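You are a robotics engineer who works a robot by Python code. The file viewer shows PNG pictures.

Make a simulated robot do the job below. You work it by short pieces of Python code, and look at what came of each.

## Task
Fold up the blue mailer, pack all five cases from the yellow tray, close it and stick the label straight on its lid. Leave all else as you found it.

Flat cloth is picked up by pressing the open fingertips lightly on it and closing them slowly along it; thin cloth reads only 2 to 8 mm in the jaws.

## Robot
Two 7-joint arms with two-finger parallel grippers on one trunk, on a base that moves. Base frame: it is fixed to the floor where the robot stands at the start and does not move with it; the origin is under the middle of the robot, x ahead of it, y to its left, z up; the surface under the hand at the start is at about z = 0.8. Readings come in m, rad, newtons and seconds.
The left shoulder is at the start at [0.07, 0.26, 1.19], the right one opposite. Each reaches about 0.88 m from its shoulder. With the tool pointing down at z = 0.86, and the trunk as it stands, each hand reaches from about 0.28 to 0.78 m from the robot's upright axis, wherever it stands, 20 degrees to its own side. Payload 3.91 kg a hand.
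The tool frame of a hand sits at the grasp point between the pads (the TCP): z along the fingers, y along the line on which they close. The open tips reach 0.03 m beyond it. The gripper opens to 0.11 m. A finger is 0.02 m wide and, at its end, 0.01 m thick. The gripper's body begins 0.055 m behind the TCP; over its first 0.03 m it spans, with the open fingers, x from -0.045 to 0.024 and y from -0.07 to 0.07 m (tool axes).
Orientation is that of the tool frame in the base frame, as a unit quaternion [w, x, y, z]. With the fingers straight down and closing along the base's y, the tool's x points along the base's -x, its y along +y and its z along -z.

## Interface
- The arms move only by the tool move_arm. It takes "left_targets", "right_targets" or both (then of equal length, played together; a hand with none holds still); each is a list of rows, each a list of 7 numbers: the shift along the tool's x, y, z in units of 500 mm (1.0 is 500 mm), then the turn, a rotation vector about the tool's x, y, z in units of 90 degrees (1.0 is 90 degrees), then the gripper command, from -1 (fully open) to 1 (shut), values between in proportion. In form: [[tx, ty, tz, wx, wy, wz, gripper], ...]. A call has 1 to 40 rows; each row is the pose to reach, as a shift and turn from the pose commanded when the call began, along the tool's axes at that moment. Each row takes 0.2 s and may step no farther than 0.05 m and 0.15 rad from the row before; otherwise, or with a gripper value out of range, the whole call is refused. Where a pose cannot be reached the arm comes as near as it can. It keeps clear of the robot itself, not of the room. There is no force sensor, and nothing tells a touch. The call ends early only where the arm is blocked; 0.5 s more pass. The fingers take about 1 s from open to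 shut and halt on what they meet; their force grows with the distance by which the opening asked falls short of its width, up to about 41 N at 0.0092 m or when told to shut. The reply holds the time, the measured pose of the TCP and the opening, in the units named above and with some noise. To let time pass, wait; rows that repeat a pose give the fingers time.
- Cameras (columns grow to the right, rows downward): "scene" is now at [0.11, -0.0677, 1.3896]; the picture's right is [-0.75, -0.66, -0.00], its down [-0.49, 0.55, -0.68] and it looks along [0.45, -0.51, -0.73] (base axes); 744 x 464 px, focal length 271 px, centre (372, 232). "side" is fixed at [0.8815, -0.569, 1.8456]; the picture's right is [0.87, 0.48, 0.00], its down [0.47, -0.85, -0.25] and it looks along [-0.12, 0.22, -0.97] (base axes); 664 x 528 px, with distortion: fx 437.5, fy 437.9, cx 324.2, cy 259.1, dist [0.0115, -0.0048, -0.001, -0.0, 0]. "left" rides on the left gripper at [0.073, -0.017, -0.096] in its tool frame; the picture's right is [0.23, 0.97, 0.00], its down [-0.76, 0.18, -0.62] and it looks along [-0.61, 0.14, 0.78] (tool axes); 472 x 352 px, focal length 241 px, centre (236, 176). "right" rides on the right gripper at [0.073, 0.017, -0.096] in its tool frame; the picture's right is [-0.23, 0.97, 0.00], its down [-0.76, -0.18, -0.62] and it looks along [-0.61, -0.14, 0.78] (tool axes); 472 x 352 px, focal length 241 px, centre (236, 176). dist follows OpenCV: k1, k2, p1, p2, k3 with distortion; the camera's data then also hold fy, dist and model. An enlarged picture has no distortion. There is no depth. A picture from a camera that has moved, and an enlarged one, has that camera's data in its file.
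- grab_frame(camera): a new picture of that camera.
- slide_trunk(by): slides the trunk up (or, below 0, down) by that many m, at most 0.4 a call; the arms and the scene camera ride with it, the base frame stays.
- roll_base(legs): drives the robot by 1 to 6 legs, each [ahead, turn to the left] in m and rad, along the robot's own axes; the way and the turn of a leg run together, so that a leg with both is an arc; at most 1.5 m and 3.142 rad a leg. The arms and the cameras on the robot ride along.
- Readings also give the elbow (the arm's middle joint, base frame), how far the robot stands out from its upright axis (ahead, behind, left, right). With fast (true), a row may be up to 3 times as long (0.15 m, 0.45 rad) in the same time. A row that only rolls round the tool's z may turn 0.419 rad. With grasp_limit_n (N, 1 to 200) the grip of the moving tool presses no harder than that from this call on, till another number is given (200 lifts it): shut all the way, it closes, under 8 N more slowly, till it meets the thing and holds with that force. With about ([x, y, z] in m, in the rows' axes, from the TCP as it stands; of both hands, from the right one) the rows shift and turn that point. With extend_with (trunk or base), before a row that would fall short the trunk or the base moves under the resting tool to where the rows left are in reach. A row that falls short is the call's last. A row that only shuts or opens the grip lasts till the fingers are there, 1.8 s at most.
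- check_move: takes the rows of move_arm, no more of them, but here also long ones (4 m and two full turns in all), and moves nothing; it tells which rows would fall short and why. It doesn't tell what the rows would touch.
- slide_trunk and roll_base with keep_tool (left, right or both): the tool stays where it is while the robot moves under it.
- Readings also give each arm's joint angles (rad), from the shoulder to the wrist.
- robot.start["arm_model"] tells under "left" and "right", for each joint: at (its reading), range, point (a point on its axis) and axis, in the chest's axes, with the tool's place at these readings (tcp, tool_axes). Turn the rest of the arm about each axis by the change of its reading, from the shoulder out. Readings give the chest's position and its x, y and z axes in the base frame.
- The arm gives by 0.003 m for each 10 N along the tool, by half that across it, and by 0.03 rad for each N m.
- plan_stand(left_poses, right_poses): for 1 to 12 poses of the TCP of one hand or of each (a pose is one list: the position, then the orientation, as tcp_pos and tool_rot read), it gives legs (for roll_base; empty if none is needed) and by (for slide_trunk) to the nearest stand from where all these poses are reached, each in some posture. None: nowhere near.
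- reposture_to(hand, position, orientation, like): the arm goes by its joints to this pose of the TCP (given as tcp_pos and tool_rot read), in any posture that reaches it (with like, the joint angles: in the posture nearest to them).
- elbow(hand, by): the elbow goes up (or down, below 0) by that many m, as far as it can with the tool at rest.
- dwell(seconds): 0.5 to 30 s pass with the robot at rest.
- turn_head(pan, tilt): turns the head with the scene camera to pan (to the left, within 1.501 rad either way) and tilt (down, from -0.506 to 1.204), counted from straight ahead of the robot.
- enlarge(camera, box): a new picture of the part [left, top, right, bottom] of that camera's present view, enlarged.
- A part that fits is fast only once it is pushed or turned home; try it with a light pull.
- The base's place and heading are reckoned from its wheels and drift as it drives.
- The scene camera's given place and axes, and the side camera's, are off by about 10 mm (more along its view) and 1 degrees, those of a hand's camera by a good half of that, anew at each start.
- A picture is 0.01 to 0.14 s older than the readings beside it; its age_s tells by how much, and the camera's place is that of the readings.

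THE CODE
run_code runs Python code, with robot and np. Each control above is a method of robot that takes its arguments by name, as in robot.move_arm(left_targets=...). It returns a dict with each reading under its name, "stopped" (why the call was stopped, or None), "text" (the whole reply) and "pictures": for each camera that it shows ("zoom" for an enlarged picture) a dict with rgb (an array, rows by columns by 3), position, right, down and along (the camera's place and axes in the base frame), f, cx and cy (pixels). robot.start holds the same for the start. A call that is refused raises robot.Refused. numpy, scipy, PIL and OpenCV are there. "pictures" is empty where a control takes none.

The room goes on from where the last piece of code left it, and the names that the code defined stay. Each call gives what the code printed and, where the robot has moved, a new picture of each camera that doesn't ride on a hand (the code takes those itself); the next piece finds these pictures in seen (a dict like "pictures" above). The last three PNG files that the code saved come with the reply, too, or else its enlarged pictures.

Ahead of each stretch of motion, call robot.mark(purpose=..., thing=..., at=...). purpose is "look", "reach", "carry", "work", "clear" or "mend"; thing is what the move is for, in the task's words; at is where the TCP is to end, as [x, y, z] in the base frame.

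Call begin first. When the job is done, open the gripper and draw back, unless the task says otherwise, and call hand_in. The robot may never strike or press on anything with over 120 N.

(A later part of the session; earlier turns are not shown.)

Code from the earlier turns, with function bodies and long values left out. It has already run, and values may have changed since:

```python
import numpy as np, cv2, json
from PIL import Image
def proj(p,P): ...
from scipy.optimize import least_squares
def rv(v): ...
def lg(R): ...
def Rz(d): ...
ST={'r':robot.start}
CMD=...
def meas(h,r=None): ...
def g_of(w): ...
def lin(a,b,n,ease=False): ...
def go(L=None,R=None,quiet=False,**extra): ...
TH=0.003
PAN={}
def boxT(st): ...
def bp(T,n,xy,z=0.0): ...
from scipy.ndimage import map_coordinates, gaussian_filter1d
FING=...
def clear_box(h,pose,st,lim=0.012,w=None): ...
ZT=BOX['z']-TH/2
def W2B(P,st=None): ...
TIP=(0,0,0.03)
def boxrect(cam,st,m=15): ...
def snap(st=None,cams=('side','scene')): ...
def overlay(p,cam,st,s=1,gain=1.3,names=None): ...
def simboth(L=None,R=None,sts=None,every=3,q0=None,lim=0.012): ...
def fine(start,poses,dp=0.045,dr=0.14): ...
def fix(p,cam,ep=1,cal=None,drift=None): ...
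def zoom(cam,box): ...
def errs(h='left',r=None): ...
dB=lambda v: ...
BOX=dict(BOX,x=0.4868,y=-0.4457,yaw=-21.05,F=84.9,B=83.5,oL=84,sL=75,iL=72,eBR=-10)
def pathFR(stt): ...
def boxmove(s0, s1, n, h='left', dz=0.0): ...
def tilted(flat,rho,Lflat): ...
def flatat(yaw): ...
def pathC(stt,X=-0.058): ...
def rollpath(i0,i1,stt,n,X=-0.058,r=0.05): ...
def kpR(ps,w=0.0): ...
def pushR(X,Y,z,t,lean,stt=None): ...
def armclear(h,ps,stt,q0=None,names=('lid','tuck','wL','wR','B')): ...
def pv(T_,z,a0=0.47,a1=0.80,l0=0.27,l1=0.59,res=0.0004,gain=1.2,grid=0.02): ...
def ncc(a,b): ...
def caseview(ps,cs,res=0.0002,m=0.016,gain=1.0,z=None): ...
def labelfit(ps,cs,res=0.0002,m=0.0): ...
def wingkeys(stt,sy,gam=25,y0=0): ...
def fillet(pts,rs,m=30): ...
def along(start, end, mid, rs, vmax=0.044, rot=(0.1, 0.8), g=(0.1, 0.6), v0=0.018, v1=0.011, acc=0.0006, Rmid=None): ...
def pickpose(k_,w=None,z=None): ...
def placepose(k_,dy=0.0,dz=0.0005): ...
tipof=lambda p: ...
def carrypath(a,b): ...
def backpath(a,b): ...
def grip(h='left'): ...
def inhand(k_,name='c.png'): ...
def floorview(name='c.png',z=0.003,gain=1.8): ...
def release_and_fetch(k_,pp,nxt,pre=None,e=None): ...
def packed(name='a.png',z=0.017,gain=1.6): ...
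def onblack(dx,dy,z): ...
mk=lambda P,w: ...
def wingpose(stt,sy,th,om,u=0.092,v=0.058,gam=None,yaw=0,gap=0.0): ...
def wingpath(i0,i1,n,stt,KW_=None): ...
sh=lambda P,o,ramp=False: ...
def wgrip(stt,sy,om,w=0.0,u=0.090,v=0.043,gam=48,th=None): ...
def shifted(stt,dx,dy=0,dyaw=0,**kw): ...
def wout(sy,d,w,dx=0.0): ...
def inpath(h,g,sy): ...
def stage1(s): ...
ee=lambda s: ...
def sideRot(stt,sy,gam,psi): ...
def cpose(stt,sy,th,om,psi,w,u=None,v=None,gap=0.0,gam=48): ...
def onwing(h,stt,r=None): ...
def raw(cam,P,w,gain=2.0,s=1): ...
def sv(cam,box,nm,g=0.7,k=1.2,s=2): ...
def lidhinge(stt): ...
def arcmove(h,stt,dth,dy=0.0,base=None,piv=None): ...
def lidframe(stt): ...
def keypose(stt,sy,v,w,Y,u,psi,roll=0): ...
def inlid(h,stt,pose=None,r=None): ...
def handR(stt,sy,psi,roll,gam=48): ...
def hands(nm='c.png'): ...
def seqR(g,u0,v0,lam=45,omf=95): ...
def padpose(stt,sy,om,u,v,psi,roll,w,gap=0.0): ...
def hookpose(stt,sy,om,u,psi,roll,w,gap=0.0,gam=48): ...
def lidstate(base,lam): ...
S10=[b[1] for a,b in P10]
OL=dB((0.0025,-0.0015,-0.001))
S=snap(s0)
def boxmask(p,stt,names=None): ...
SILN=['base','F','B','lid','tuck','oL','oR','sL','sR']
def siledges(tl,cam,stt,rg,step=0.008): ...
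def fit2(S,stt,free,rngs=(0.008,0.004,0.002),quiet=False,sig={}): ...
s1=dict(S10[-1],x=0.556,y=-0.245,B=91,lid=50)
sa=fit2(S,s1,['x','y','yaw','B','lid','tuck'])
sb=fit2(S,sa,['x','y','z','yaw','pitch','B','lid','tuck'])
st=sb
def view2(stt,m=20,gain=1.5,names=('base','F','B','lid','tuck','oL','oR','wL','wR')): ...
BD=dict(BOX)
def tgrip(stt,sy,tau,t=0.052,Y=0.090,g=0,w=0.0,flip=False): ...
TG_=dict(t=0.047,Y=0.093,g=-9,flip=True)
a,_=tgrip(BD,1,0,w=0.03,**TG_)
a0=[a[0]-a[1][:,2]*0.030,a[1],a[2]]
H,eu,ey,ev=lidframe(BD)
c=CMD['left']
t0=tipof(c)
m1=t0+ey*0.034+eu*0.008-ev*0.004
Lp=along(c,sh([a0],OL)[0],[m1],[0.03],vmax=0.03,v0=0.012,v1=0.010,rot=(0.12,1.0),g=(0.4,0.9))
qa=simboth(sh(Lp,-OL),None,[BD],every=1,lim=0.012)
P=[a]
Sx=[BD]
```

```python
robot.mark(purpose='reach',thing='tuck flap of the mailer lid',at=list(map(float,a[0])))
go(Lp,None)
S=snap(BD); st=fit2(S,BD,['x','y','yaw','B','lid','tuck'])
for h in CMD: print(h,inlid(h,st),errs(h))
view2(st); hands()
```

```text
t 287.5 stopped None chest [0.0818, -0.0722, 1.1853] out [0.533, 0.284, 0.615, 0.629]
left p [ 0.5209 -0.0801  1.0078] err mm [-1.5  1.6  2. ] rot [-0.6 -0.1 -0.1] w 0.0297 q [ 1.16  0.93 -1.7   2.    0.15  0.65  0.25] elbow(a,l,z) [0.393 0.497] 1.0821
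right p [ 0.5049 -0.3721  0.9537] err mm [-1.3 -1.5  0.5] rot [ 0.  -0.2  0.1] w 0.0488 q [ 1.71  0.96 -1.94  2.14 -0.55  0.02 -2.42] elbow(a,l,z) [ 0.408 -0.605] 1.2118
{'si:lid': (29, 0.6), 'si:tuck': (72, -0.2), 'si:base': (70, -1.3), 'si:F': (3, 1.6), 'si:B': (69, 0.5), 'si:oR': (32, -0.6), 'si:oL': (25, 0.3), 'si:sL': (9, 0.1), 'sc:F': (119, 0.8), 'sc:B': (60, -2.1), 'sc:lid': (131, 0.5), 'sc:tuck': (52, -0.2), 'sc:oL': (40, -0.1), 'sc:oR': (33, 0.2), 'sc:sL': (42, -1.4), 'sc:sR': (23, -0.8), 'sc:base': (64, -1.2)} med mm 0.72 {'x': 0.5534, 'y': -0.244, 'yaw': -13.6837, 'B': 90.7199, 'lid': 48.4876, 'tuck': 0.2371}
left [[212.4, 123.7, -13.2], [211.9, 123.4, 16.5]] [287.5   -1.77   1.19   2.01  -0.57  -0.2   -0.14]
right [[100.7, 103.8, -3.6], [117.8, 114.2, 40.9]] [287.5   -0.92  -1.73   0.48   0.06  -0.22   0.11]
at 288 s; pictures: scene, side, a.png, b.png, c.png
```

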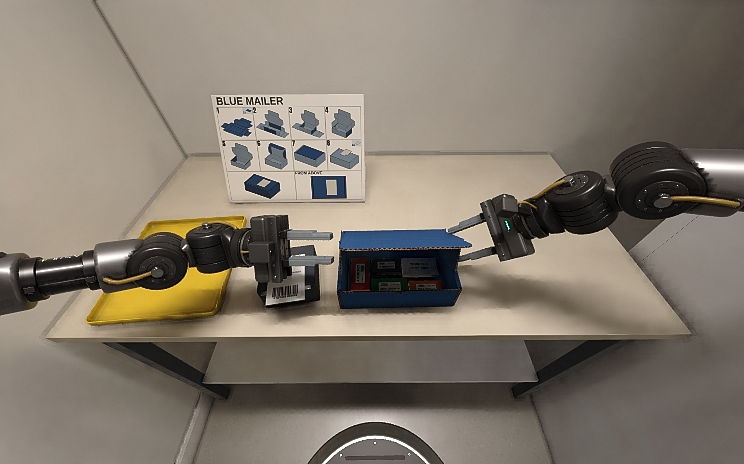

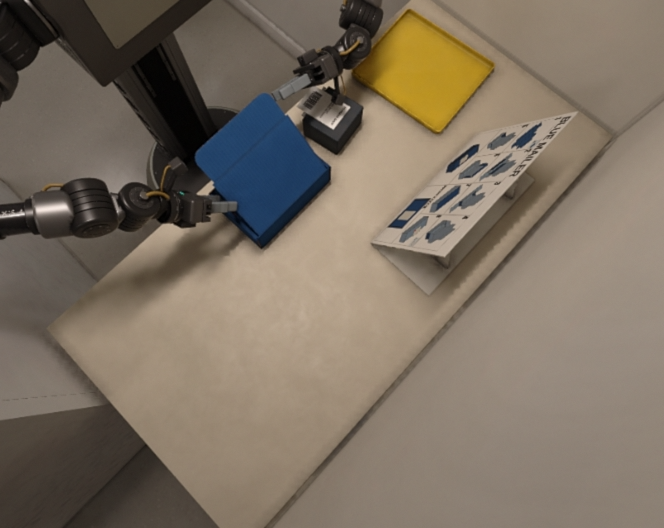

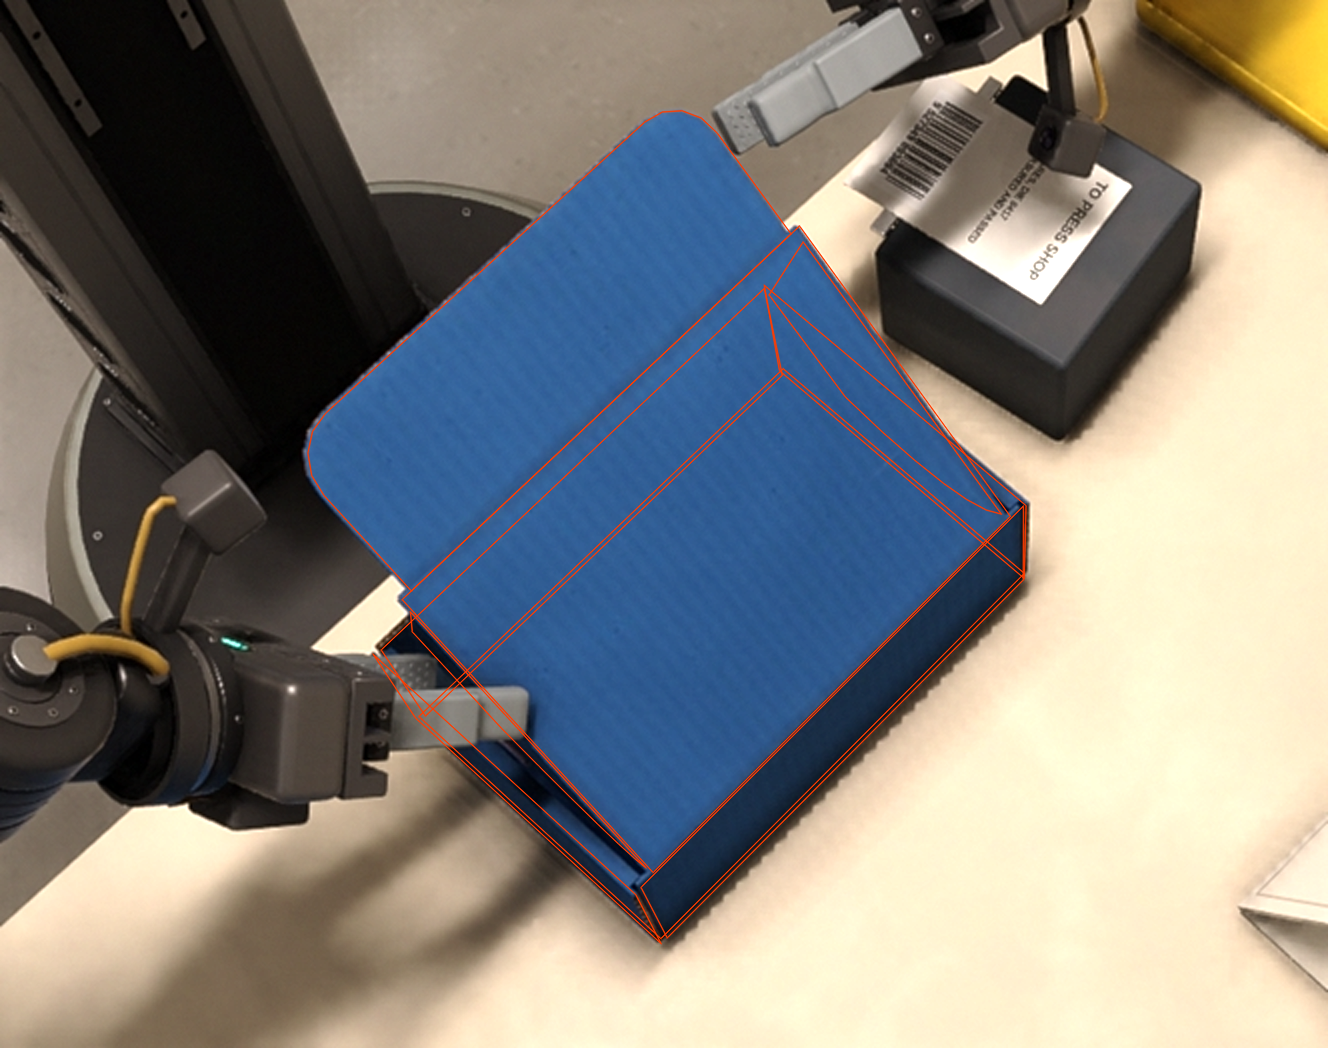

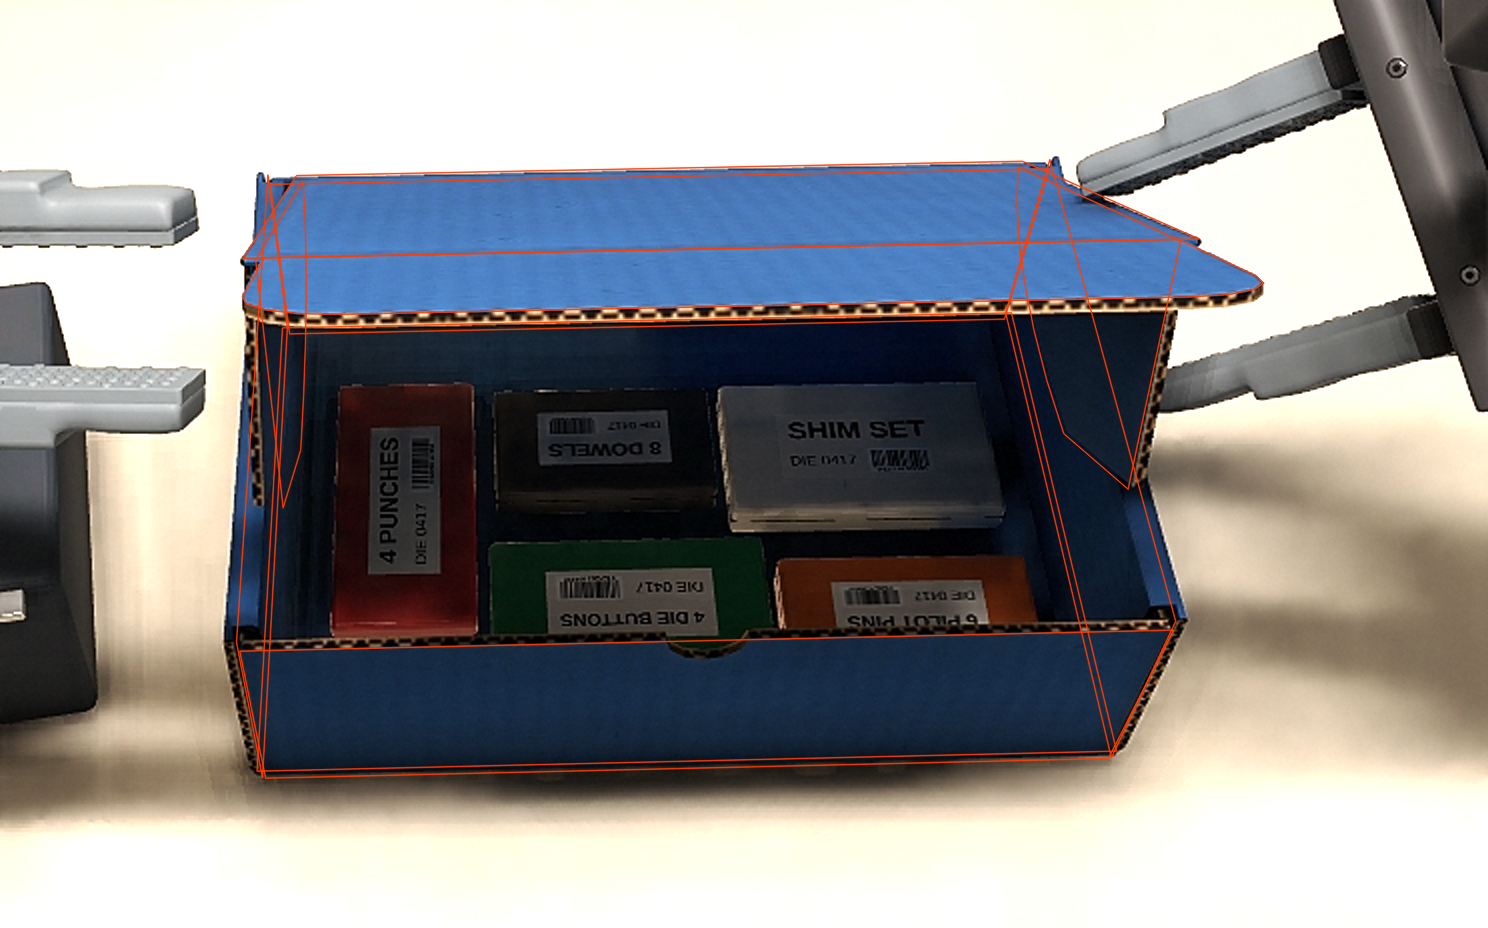

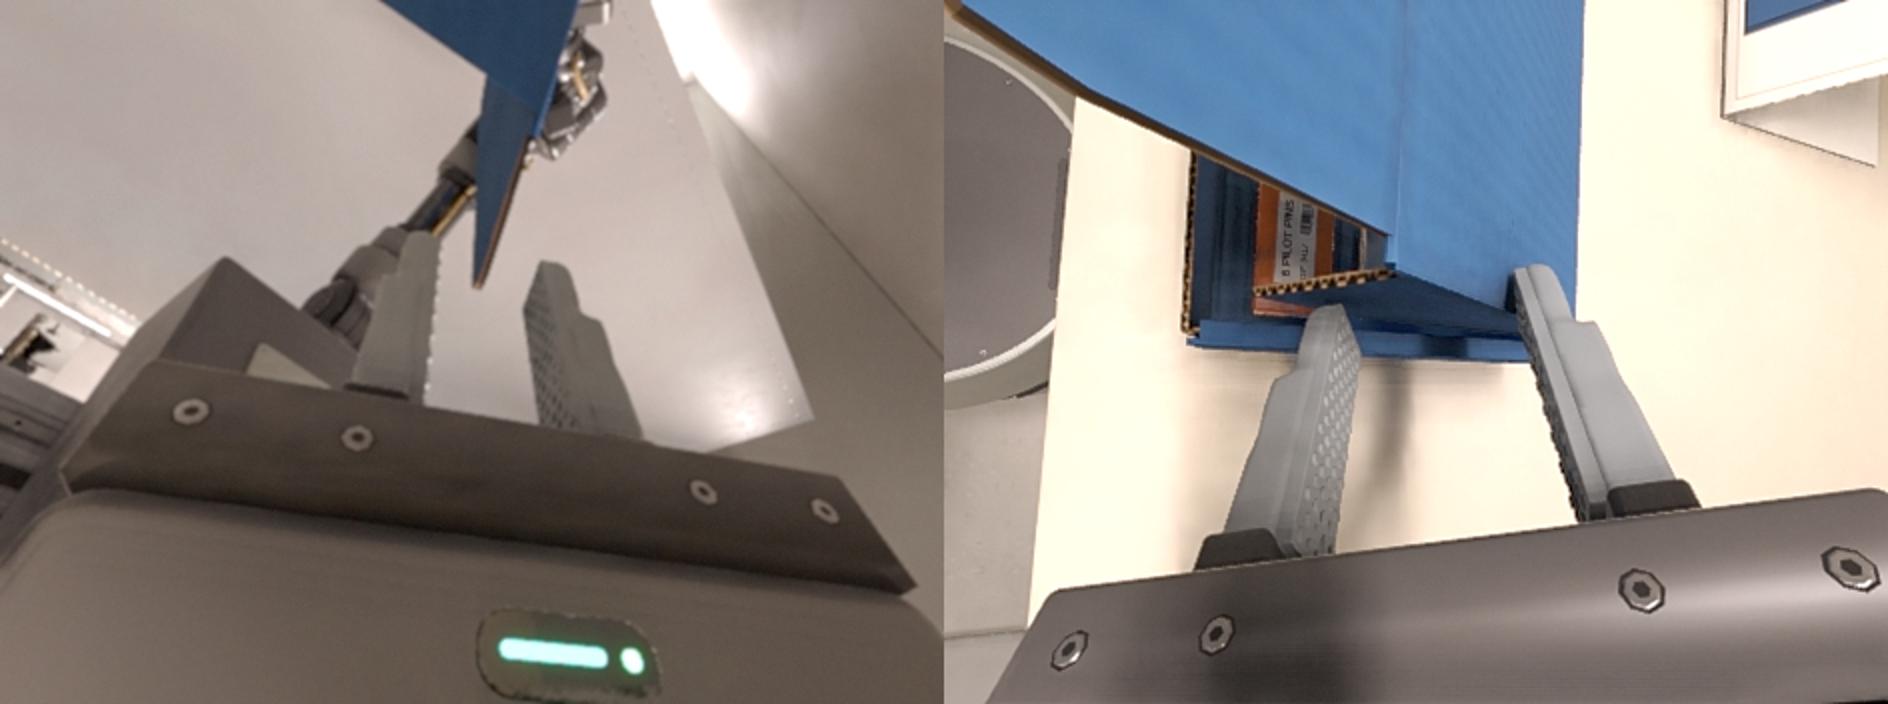

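```python
BOX.update(dict(st,tuck=0,wL=88,wR=92)); BD=dict(BOX)
OL=dB((0.002,-0.0012,-0.0015)); TG_=dict(t=0.047,Y=0.094,g=-9,flip=True)
a,_=tgrip(BD,1,0,w=0.022,**TG_); a=sh([a],OL)[0]
robot.mark(purpose='reach',thing='tuck flap of the mailer lid',at=list(map(float,a[0])))
go(lin(CMD['left'],a,2)+[[a[0],a[1],1.0]],None,quiet=True); print(ST['r']['left_gripper_width'],errs('left'))
if ST['r']['left_gripper_width']>0.001:
    P=[];Sx=[]
    for i in range(1,14):
        f=ee(i/13); p,s2=tgrip(dict(BD,lid=BD['lid']+0.7*f),1,86*f,**TG_); p[2]=1.0; P.append(p); Sx.append(s2)
    P=fine(CMD['left'],sh(P,OL),0.0495,0.149)
    robot.mark(purpose='work',thing='fold the tuck flap of the mailer lid',at=list(map(float,P[-1][0])))
    go(P,None)
    s0=Sx[-1]; S=snap(s0); st=fit2(S,s0,['x','y','yaw','B','lid','tuck'])
    for h in CMD: print(h,inlid(h,st),errs(h),ST['r'][h+'_gripper_width'])
    view2(st); hands()
```

```text
0.0015 [289.1   -2.68   1.69   0.5   -0.37  -0.15  -0.05]
t 292.1 stopped None chest [0.081, -0.0731, 1.1904] out [0.533, 0.284, 0.595, 0.628]
left p [ 0.5134 -0.1077  0.9505] err mm [-1.6  0.8  0.5] rot [ 0.1  0.3 -0.1] w 0.0018 q [ 1.29  0.83 -1.91  1.97  0.09  0.48 -1.3 ] elbow(a,l,z) [0.427 0.473] 1.1037
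right p [ 0.5048 -0.3715  0.9534] err mm [-1.4 -0.9  0.2] rot [-0.1 -0.   0.2] w 0.0482 q [ 1.7   0.96 -1.95  2.13 -0.54  0.02 -2.43] elbow(a,l,z) [ 0.406 -0.604] 1.2105
{'si:base': (86, -1.3), 'si:F': (4, 0.9), 'si:B': (88, 0.6), 'si:lid': (32, 0.6), 'si:tuck': (80, -0.0), 'si:oL': (30, 0.3), 'si:sL': (13, -0.0), 'si:oR': (32, -0.5), 'sc:F': (124, 0.3), 'sc:B': (60, -1.4), 'sc:lid': (132, 0.7), 'sc:tuck': (32, -0.1), 'sc:oL': (42, -0.0), 'sc:oR': (30, 0.2), 'sc:sL': (46, -1.4), 'sc:sR': (14, -1.0), 'sc:base': (64, -1.3)} med mm 0.73 {'x': 0.5541, 'y': -0.2438, 'yaw': -13.7427, 'B': 90.1855, 'lid': 50.5256, 'tuck': 83.6055}
left [[165.1, 94.5, 56.7], [163.3, 94.5, 56.9]] [292.1   -1.78   0.39   0.46   0.08   0.28  -0.11] 0.0018
right [[101.6, 103.6, -4.7], [119.7, 114.1, 38.8]] [292.1   -1.14  -1.18   0.18  -0.08  -0.02   0.17] 0.0482
at 292 s; pictures: scene, side, a.png, b.png, c.png
```

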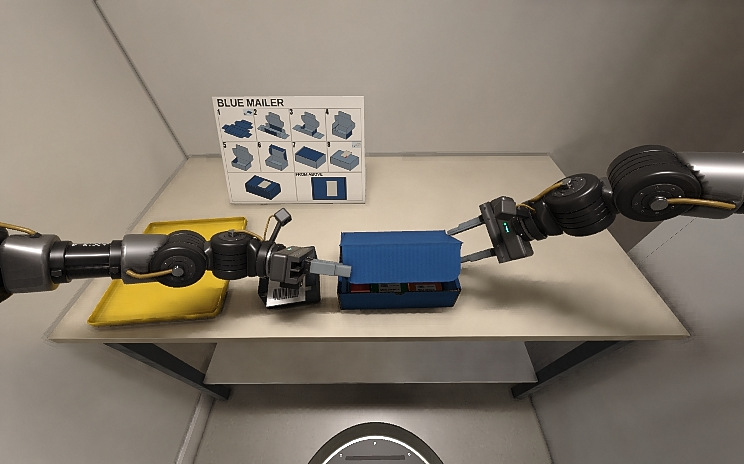

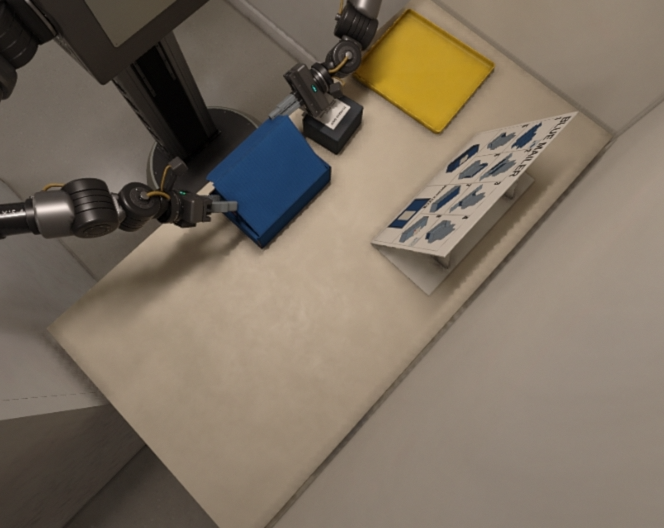

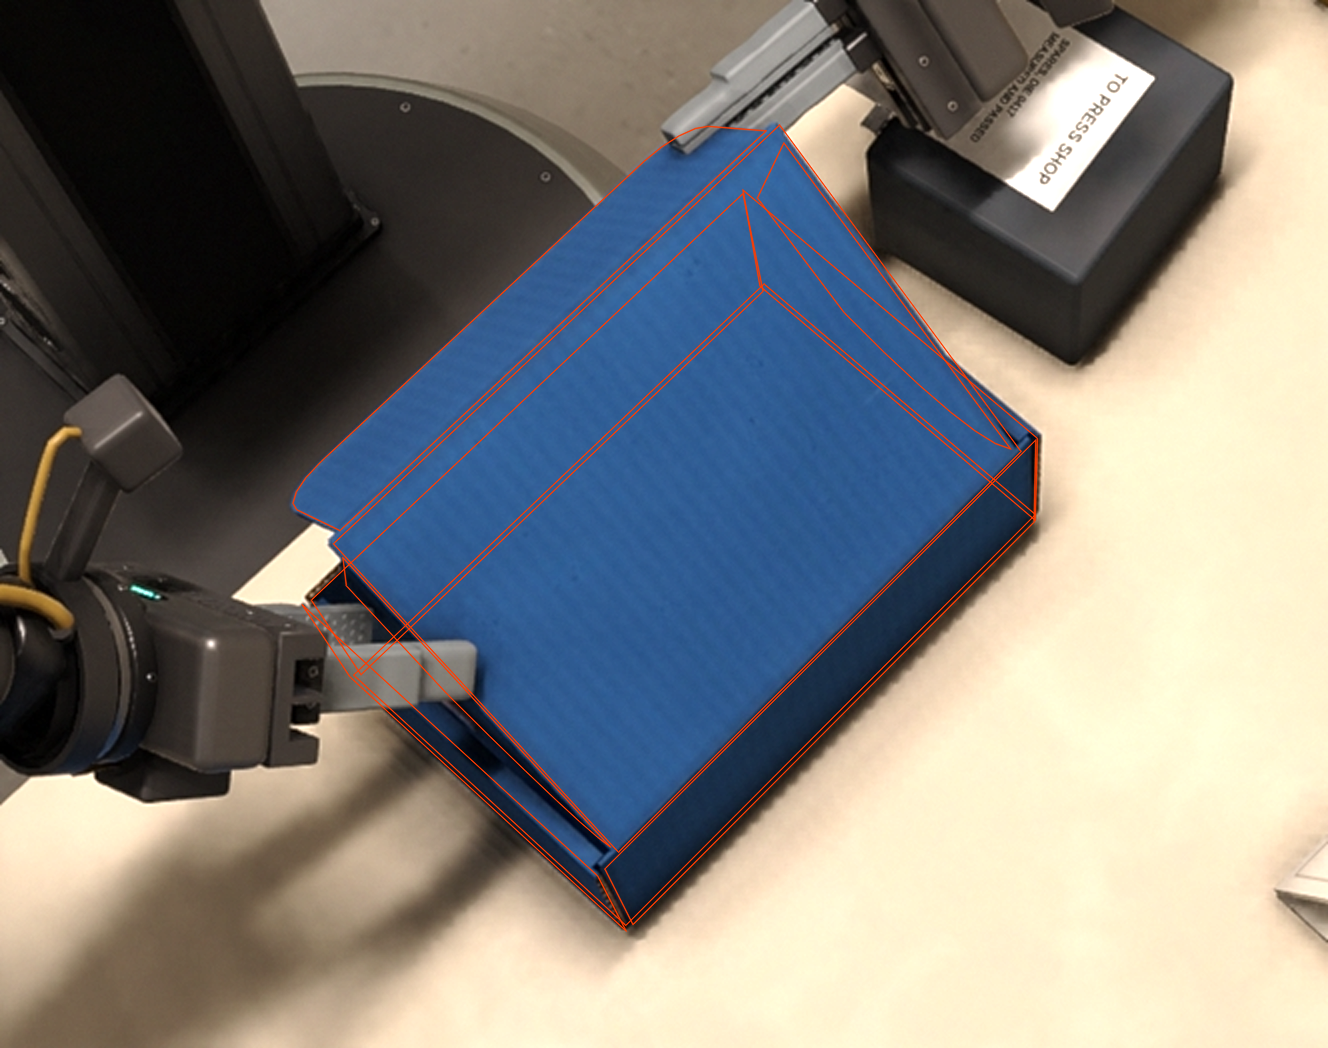

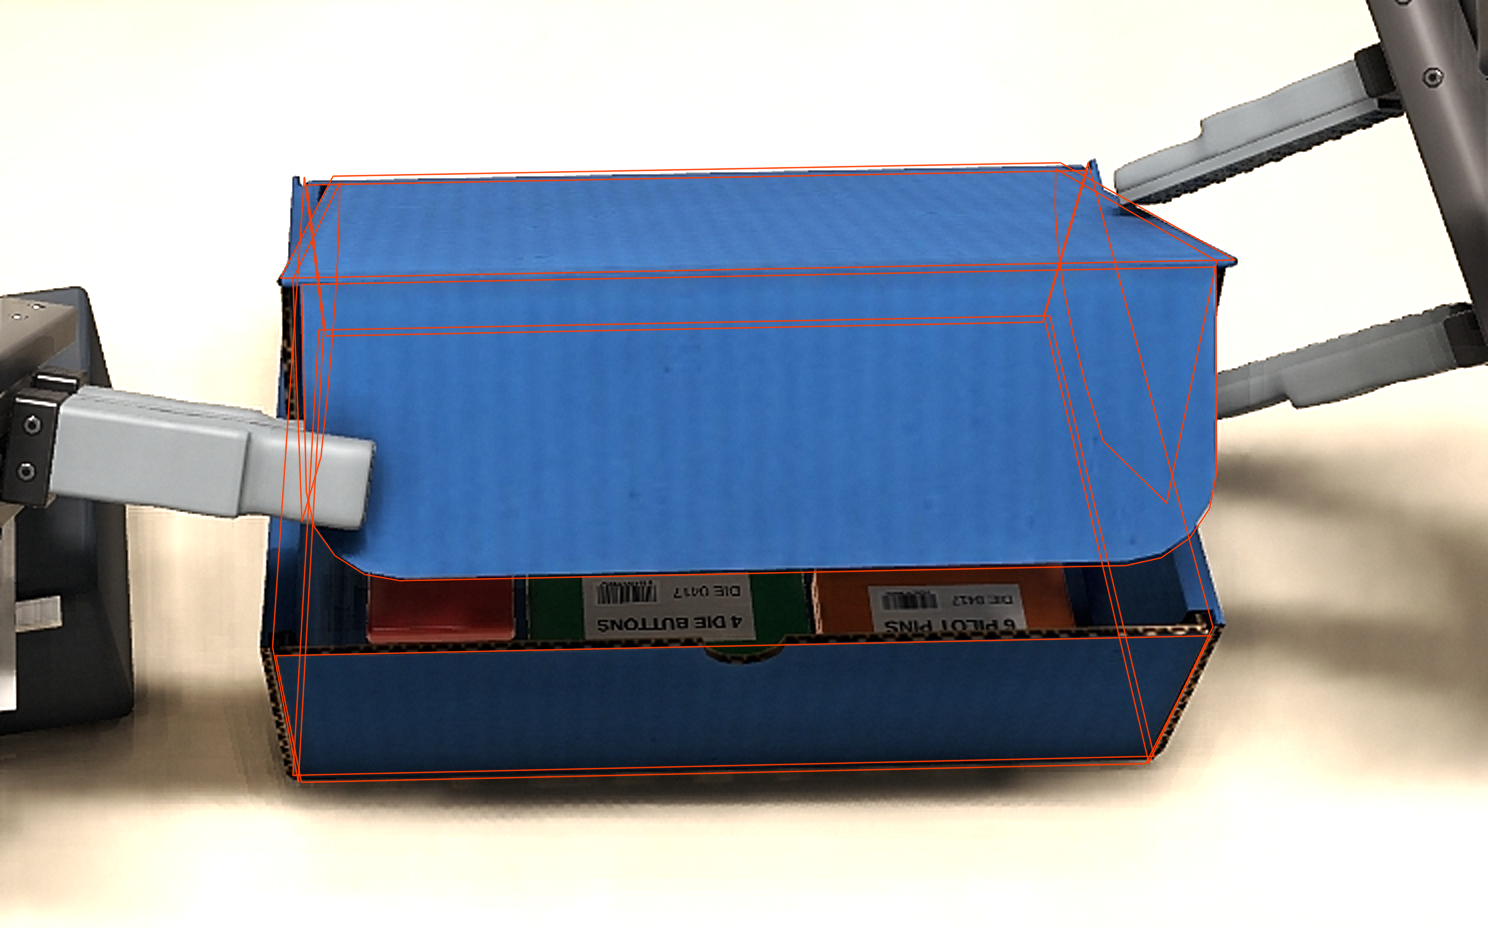

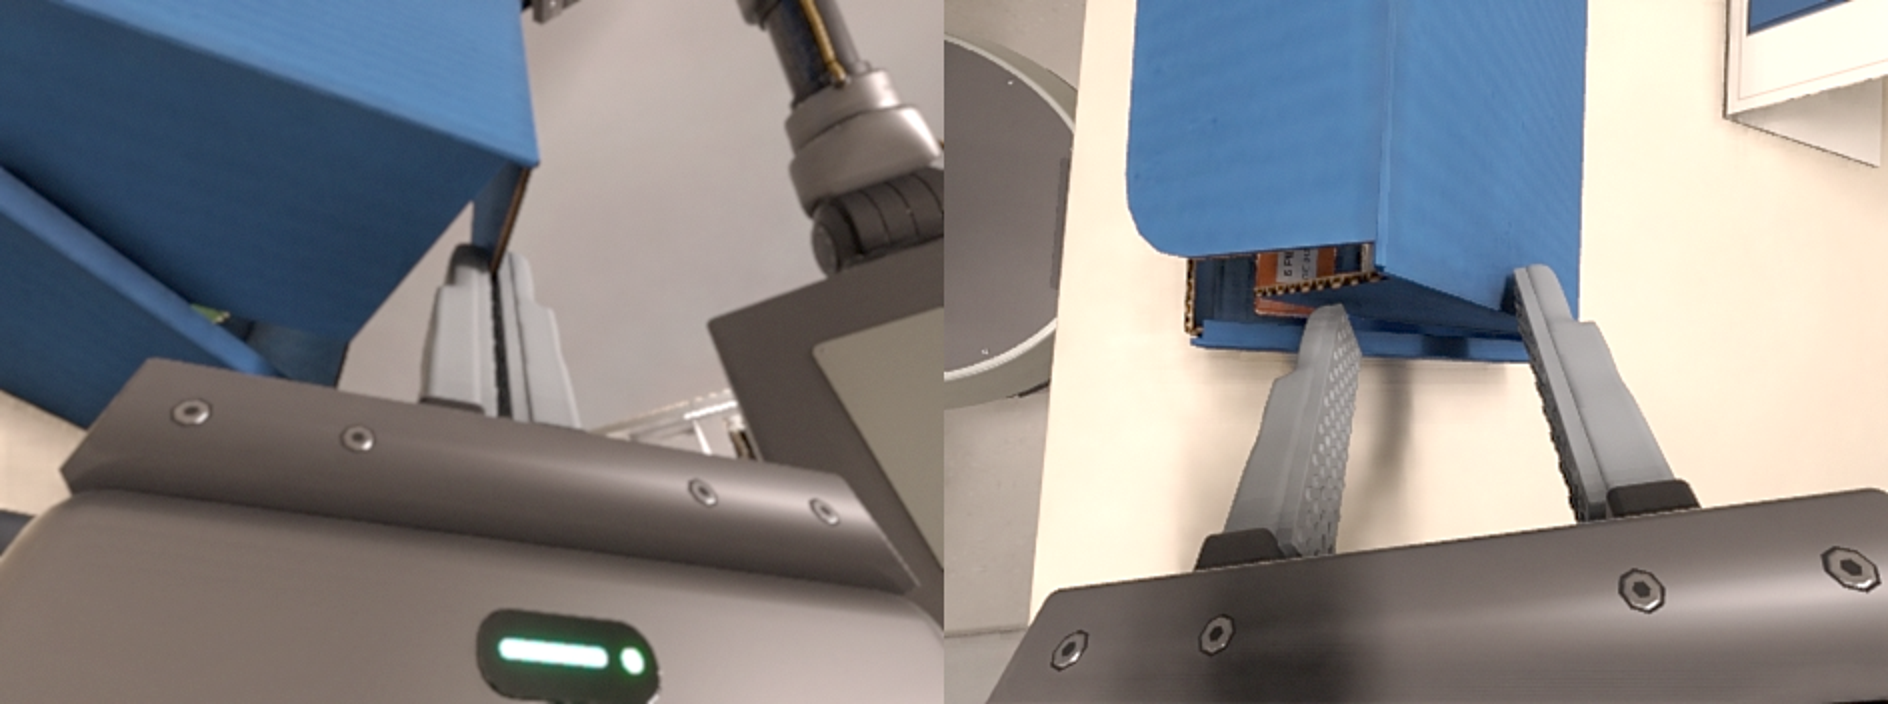

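```python
BOX.update(dict(st,wL=88,wR=90)); BE=dict(BOX)
def lidset(base,lam,tau): return dict(base,lid=180-lam-base['B'],tuck=tau,wL=88.5,wR=88.5)
def straddle(stt,w,roll,gam=50,YA=0.082,psi=0,g1=0.0012,g2=0.0012,sy=-1):
    H,eu,ey,ev=lidframe(stt); R=handR(stt,sy,psi,roll,gam); T=boxT(stt); nt=-T['tuck'][0][:,2]; Pt=bp(T,'tuck',(0.36,0),-TH/2)[0]
    Fp=(FING*[1,-1,1]-[0,w/2,0])@R.T; Rp=(FING+[0,w/2,0])@R.T; A=R@np.array([-sy*0.01,w/2,0.03])
    p=np.linalg.solve(np.array([ey,nt,ev]),np.array([ey@(H-A)+sy*YA,nt@Pt+g1-(Fp@nt).min(),ev@H-TH/2-g2-(Rp@ev).max()]))
    return [p,R,g_of(w)]
def st_info(p,stt):
    w=(1-p[2])*0.055; T=boxT(stt); Fp=(FING*[1,-1,1]-[0,w/2,0])@p[1].T+p[0]; Rp=(FING+[0,w/2,0])@p[1].T+p[0]
    a=(Fp-T['tuck'][1])@T['tuck'][0]; a=a[a[:,2].argmax()]; b=(Rp-T['lid'][1])@T['lid'][0]; b=b[b[:,2].argmax()]
    tp=W2B(bp(T,'tuck',(0.3908,0),-TH/2)[0],stt)
    return 't %.0f Y %.0f | s %.0f Y %.0f | front low z %.0f | tuck tip X %.1f z %.1f'%((a[0]-0.3188)*1e3,a[1]*1e3,(0.3188-b[0])*1e3,b[1]*1e3,(Fp[:,2].min()-ZT)*1e3,tp[0]*1e3,tp[2]*1e3)
lam0=180-BE['B']-BE['lid']; s96=lidset(BE,lam0,95)
Ra=straddle(s96,0.082,9,48,YA=0.106,psi=-12,g1=0.012,g2=0.004)
Rb=straddle(s96,0.076,8,50,YA=0.080,psi=0,g1=0.005,g2=0.003)
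RT=lin(CMD['right'],Ra,4)+lin(Ra,Rb,3)
taus=np.linspace(84,95,8)[1:]; ST_=[lidset(BE,lam0,t) for t in taus]
simboth(None,RT,ST_,every=1,lim=0.015)
print(st_info(Rb,s96))
for lam,tau,w,ro in((lam0,95,0.072,9),(lam0,104,0.068,12),(35,110,0.066,14),(31,110,0.066,15),(27,109,0.066,16),(24,106.5,0.068,16),(21,104,0.068,16),(19,102,0.068,16)):
    s=lidset(BE,lam,tau); p=straddle(s,w,ro); print(round(lam),tau,st_info(p,s),clear_box('right',p,s,0.012))
simboth(None,[Rb,p],None,every=1);
```

```text
0  hh 0.204  r q[ 1.7  1.  -1.9  2.1 -0.6  0.1 -2.4] WALL -0.680 {'f+:lid': 3.4, 'f+:wR': 4.6, 'f-:wR': -1.2}
1  hh 0.204  r q[ 1.8  0.9 -1.9  2.1 -0.6  0.2 -2.3] WALL -0.679 {'f+:lid': 4.7, 'f+:wR': 5.8, 'f-:tuck': 12.5, 'f-:wR': 9.1}
2  hh 0.204  r q[ 1.8  0.9 -1.9  2.1 -0.7  0.3 -2.2] WALL -0.678 {'f+:lid': 5.6, 'f+:wR': 6.6, 'f-:tuck': 11.0}
3  hh 0.204  r q[ 1.8  0.9 -1.9  2.1 -0.7  0.3 -2.2] WALL -0.677 {'f+:lid': 6.0, 'f+:wR': 7.1}
4  hh 0.197  r q[ 1.8  0.9 -1.9  2.1 -0.7  0.3 -2.1] WALL -0.673 {'f+:lid': 3.8, 'f+:wR': 5.4, 'f-:tuck': 13.7}
5  hh 0.185  r q[ 1.8  0.9 -1.9  2.1 -0.7  0.2 -2. ] WALL -0.669 {'f+:lid': 3.5, 'f+:wR': 9.5, 'f-:tuck': 6.1}
6  hh 0.171  r q[ 1.8  0.9 -1.9  2.2 -0.6  0.1 -1.9] WALL -0.663 {'f+:lid': 3.0, 'f+:wR': 14.3, 'f-:tuck': 5.0}
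t 51 Y -95 | s 50 Y -95 | front low z 141 | tuck tip X -84.3 z 121.2
39 95 t 51 Y -97 | s 50 Y -97 | front low z 138 | tuck tip X -84.3 z 121.2 {'f+:lid': 1.2, 'f+:wR': 11.6, 'f-:tuck': 1.2}
39 104 t 51 Y -97 | s 52 Y -97 | front low z 133 | tuck tip X -74.5 z 115.3 {'f+:lid': 1.2, 'f+:wR': 11.3, 'f-:tuck': 1.2}
35 110 t 49 Y -97 | s 58 Y -97 | front low z 122 | tuck tip X -69.6 z 101.1 {'f+:lid': 1.2, 'f+:wR': 11.5, 'f-:tuck': 1.2}
31 110 t 47 Y -97 | s 59 Y -97 | front low z 114 | tuck tip X -70.7 z 90.5 {'f+:lid': 1.2, 'f+:wR': 11.8, 'f-:tuck': 1.2}
27 109 t 44 Y -97 | s 60 Y -97 | front low z 106 | tuck tip X -72.3 z 80.0 {'f+:lid': 1.2, 'f-:tuck': 1.2}
24 106.5 t 42 Y -97 | s 61 Y -97 | front low z 100 | tuck tip X -75.3 z 72.4 {'f+:lid': 1.2, 'f-:tuck': 1.2}
21 104 t 39 Y -97 | s 61 Y -97 | front low z 96 | tuck tip X -77.9 z 64.6 {'f+:lid': 1.2, 'f-:tuck': 1.2}
19 102 t 37 Y -97 | s 61 Y -97 | front low z 93 | tuck tip X -79.8 z 59.4 {'f+:lid': 1.2, 'f-:tuck': 1.2}
0  hh 0.171  r q[ 1.8  0.9 -1.9  2.2 -0.6  0.1 -1.9] WALL -0.663
1  hh 0.178  r q[ 1.6  0.9 -1.9  2.2 -0.5 -0.1 -2.1] WALL -0.672
at 292 s; pictures: none, as the robot has not moved
```

```python
T=boxT(BE); Ht=bp(T,'tuck',(0.3188,0))[0]; ey=Rz(BE['yaw'])@np.array([0,1.0,0]); c=CMD['left']
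def rotabout(p,P0,ax,deg):
    Rm=rv(ax*np.radians(deg)); return [P0+Rm@(p[0]-P0),Rm@p[1],p[2]]
LT=[rotabout(c,Ht,-ey,d) for d in(2,6,9.5,11.4,11.4,11.4,11.4)]
simboth(sh(LT[3:4],-OL),None,[s96],every=1,lim=0.015)
OR_=dB((0.001,0.001,-0.0003))
robot.mark(purpose='reach',thing='tuck flap and top of the mailer lid',at=list(map(float,RT[-1][0])))
go(LT,sh(RT,OR_,True))
S=snap(s96); st=fit2(S,s96,['x','y','yaw','B','lid','tuck'])
for h in CMD:
    p,R=meas(h); print(h,errs(h),ST['r'][h+'_gripper_width'],clear_box(h,[p,R,0],st,0.012,ST['r'][h+'_gripper_width']))
view2(st); hands()
```

```text
0  hh 0.204  l q[ 1.3  0.8 -1.9  2.   0.1  0.5 -1.5] ENV 0.029 {'f+:tuck': -1.5, 'f+:wL': 14.3, 'f-:tuck': -1.5, 'f-:wL': 4.6}
t 293.9 stopped None chest [0.0812, -0.0735, 1.1904] out [0.522, 0.284, 0.594, 0.609]
left p [ 0.5189 -0.1071  0.9454] err mm [-2.5  3.   0.2] rot [0.3 0.4 0.1] w 0.0016 q [ 1.29  0.83 -1.92  1.97  0.09  0.45 -1.5 ] elbow(a,l,z) [0.427 0.469] 1.1053
right p [ 0.488  -0.3371  0.9757] err mm [-0.5 -0.3 -0.7] rot [ 0.4 -0.1  0. ] w 0.0762 q [ 1.74  0.89 -1.88  2.18 -0.65  0.09 -1.9 ] elbow(a,l,z) [ 0.427 -0.583] 1.2269
{'si:base': (92, -1.3), 'si:B': (90, 0.6), 'si:lid': (32, 0.6), 'si:tuck': (87, -0.0), 'si:oL': (30, 0.3), 'si:sL': (13, -0.0), 'si:oR': (40, -0.5), 'sc:F': (122, 0.5), 'sc:B': (58, -1.6), 'sc:lid': (122, 0.4), 'sc:tuck': (20, -0.2), 'sc:oL': (44, -0.1), 'sc:oR': (30, 0.2), 'sc:sL': (38, -1.5), 'sc:sR': (16, -1.0), 'sc:base': (64, -1.2)} med mm 0.74 {'x': 0.5539, 'y': -0.2442, 'yaw': -13.7078, 'B': 90.2345, 'lid': 50.586, 'tuck': 94.7843}
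left [293.9   -3.11   2.28   0.2    0.21   0.42   0.06] 0.0016 {'f+:tuck': -1.0, 'f-:tuck': -0.9, 'f-:wL': 4.2}
right [293.9   -0.37  -0.38  -0.67   0.43  -0.04   0.01] 0.0762 {'f+:lid': 3.1, 'f-:tuck': 3.8}
at 294 s; pictures: scene, side, a.png, b.png, c.png
```

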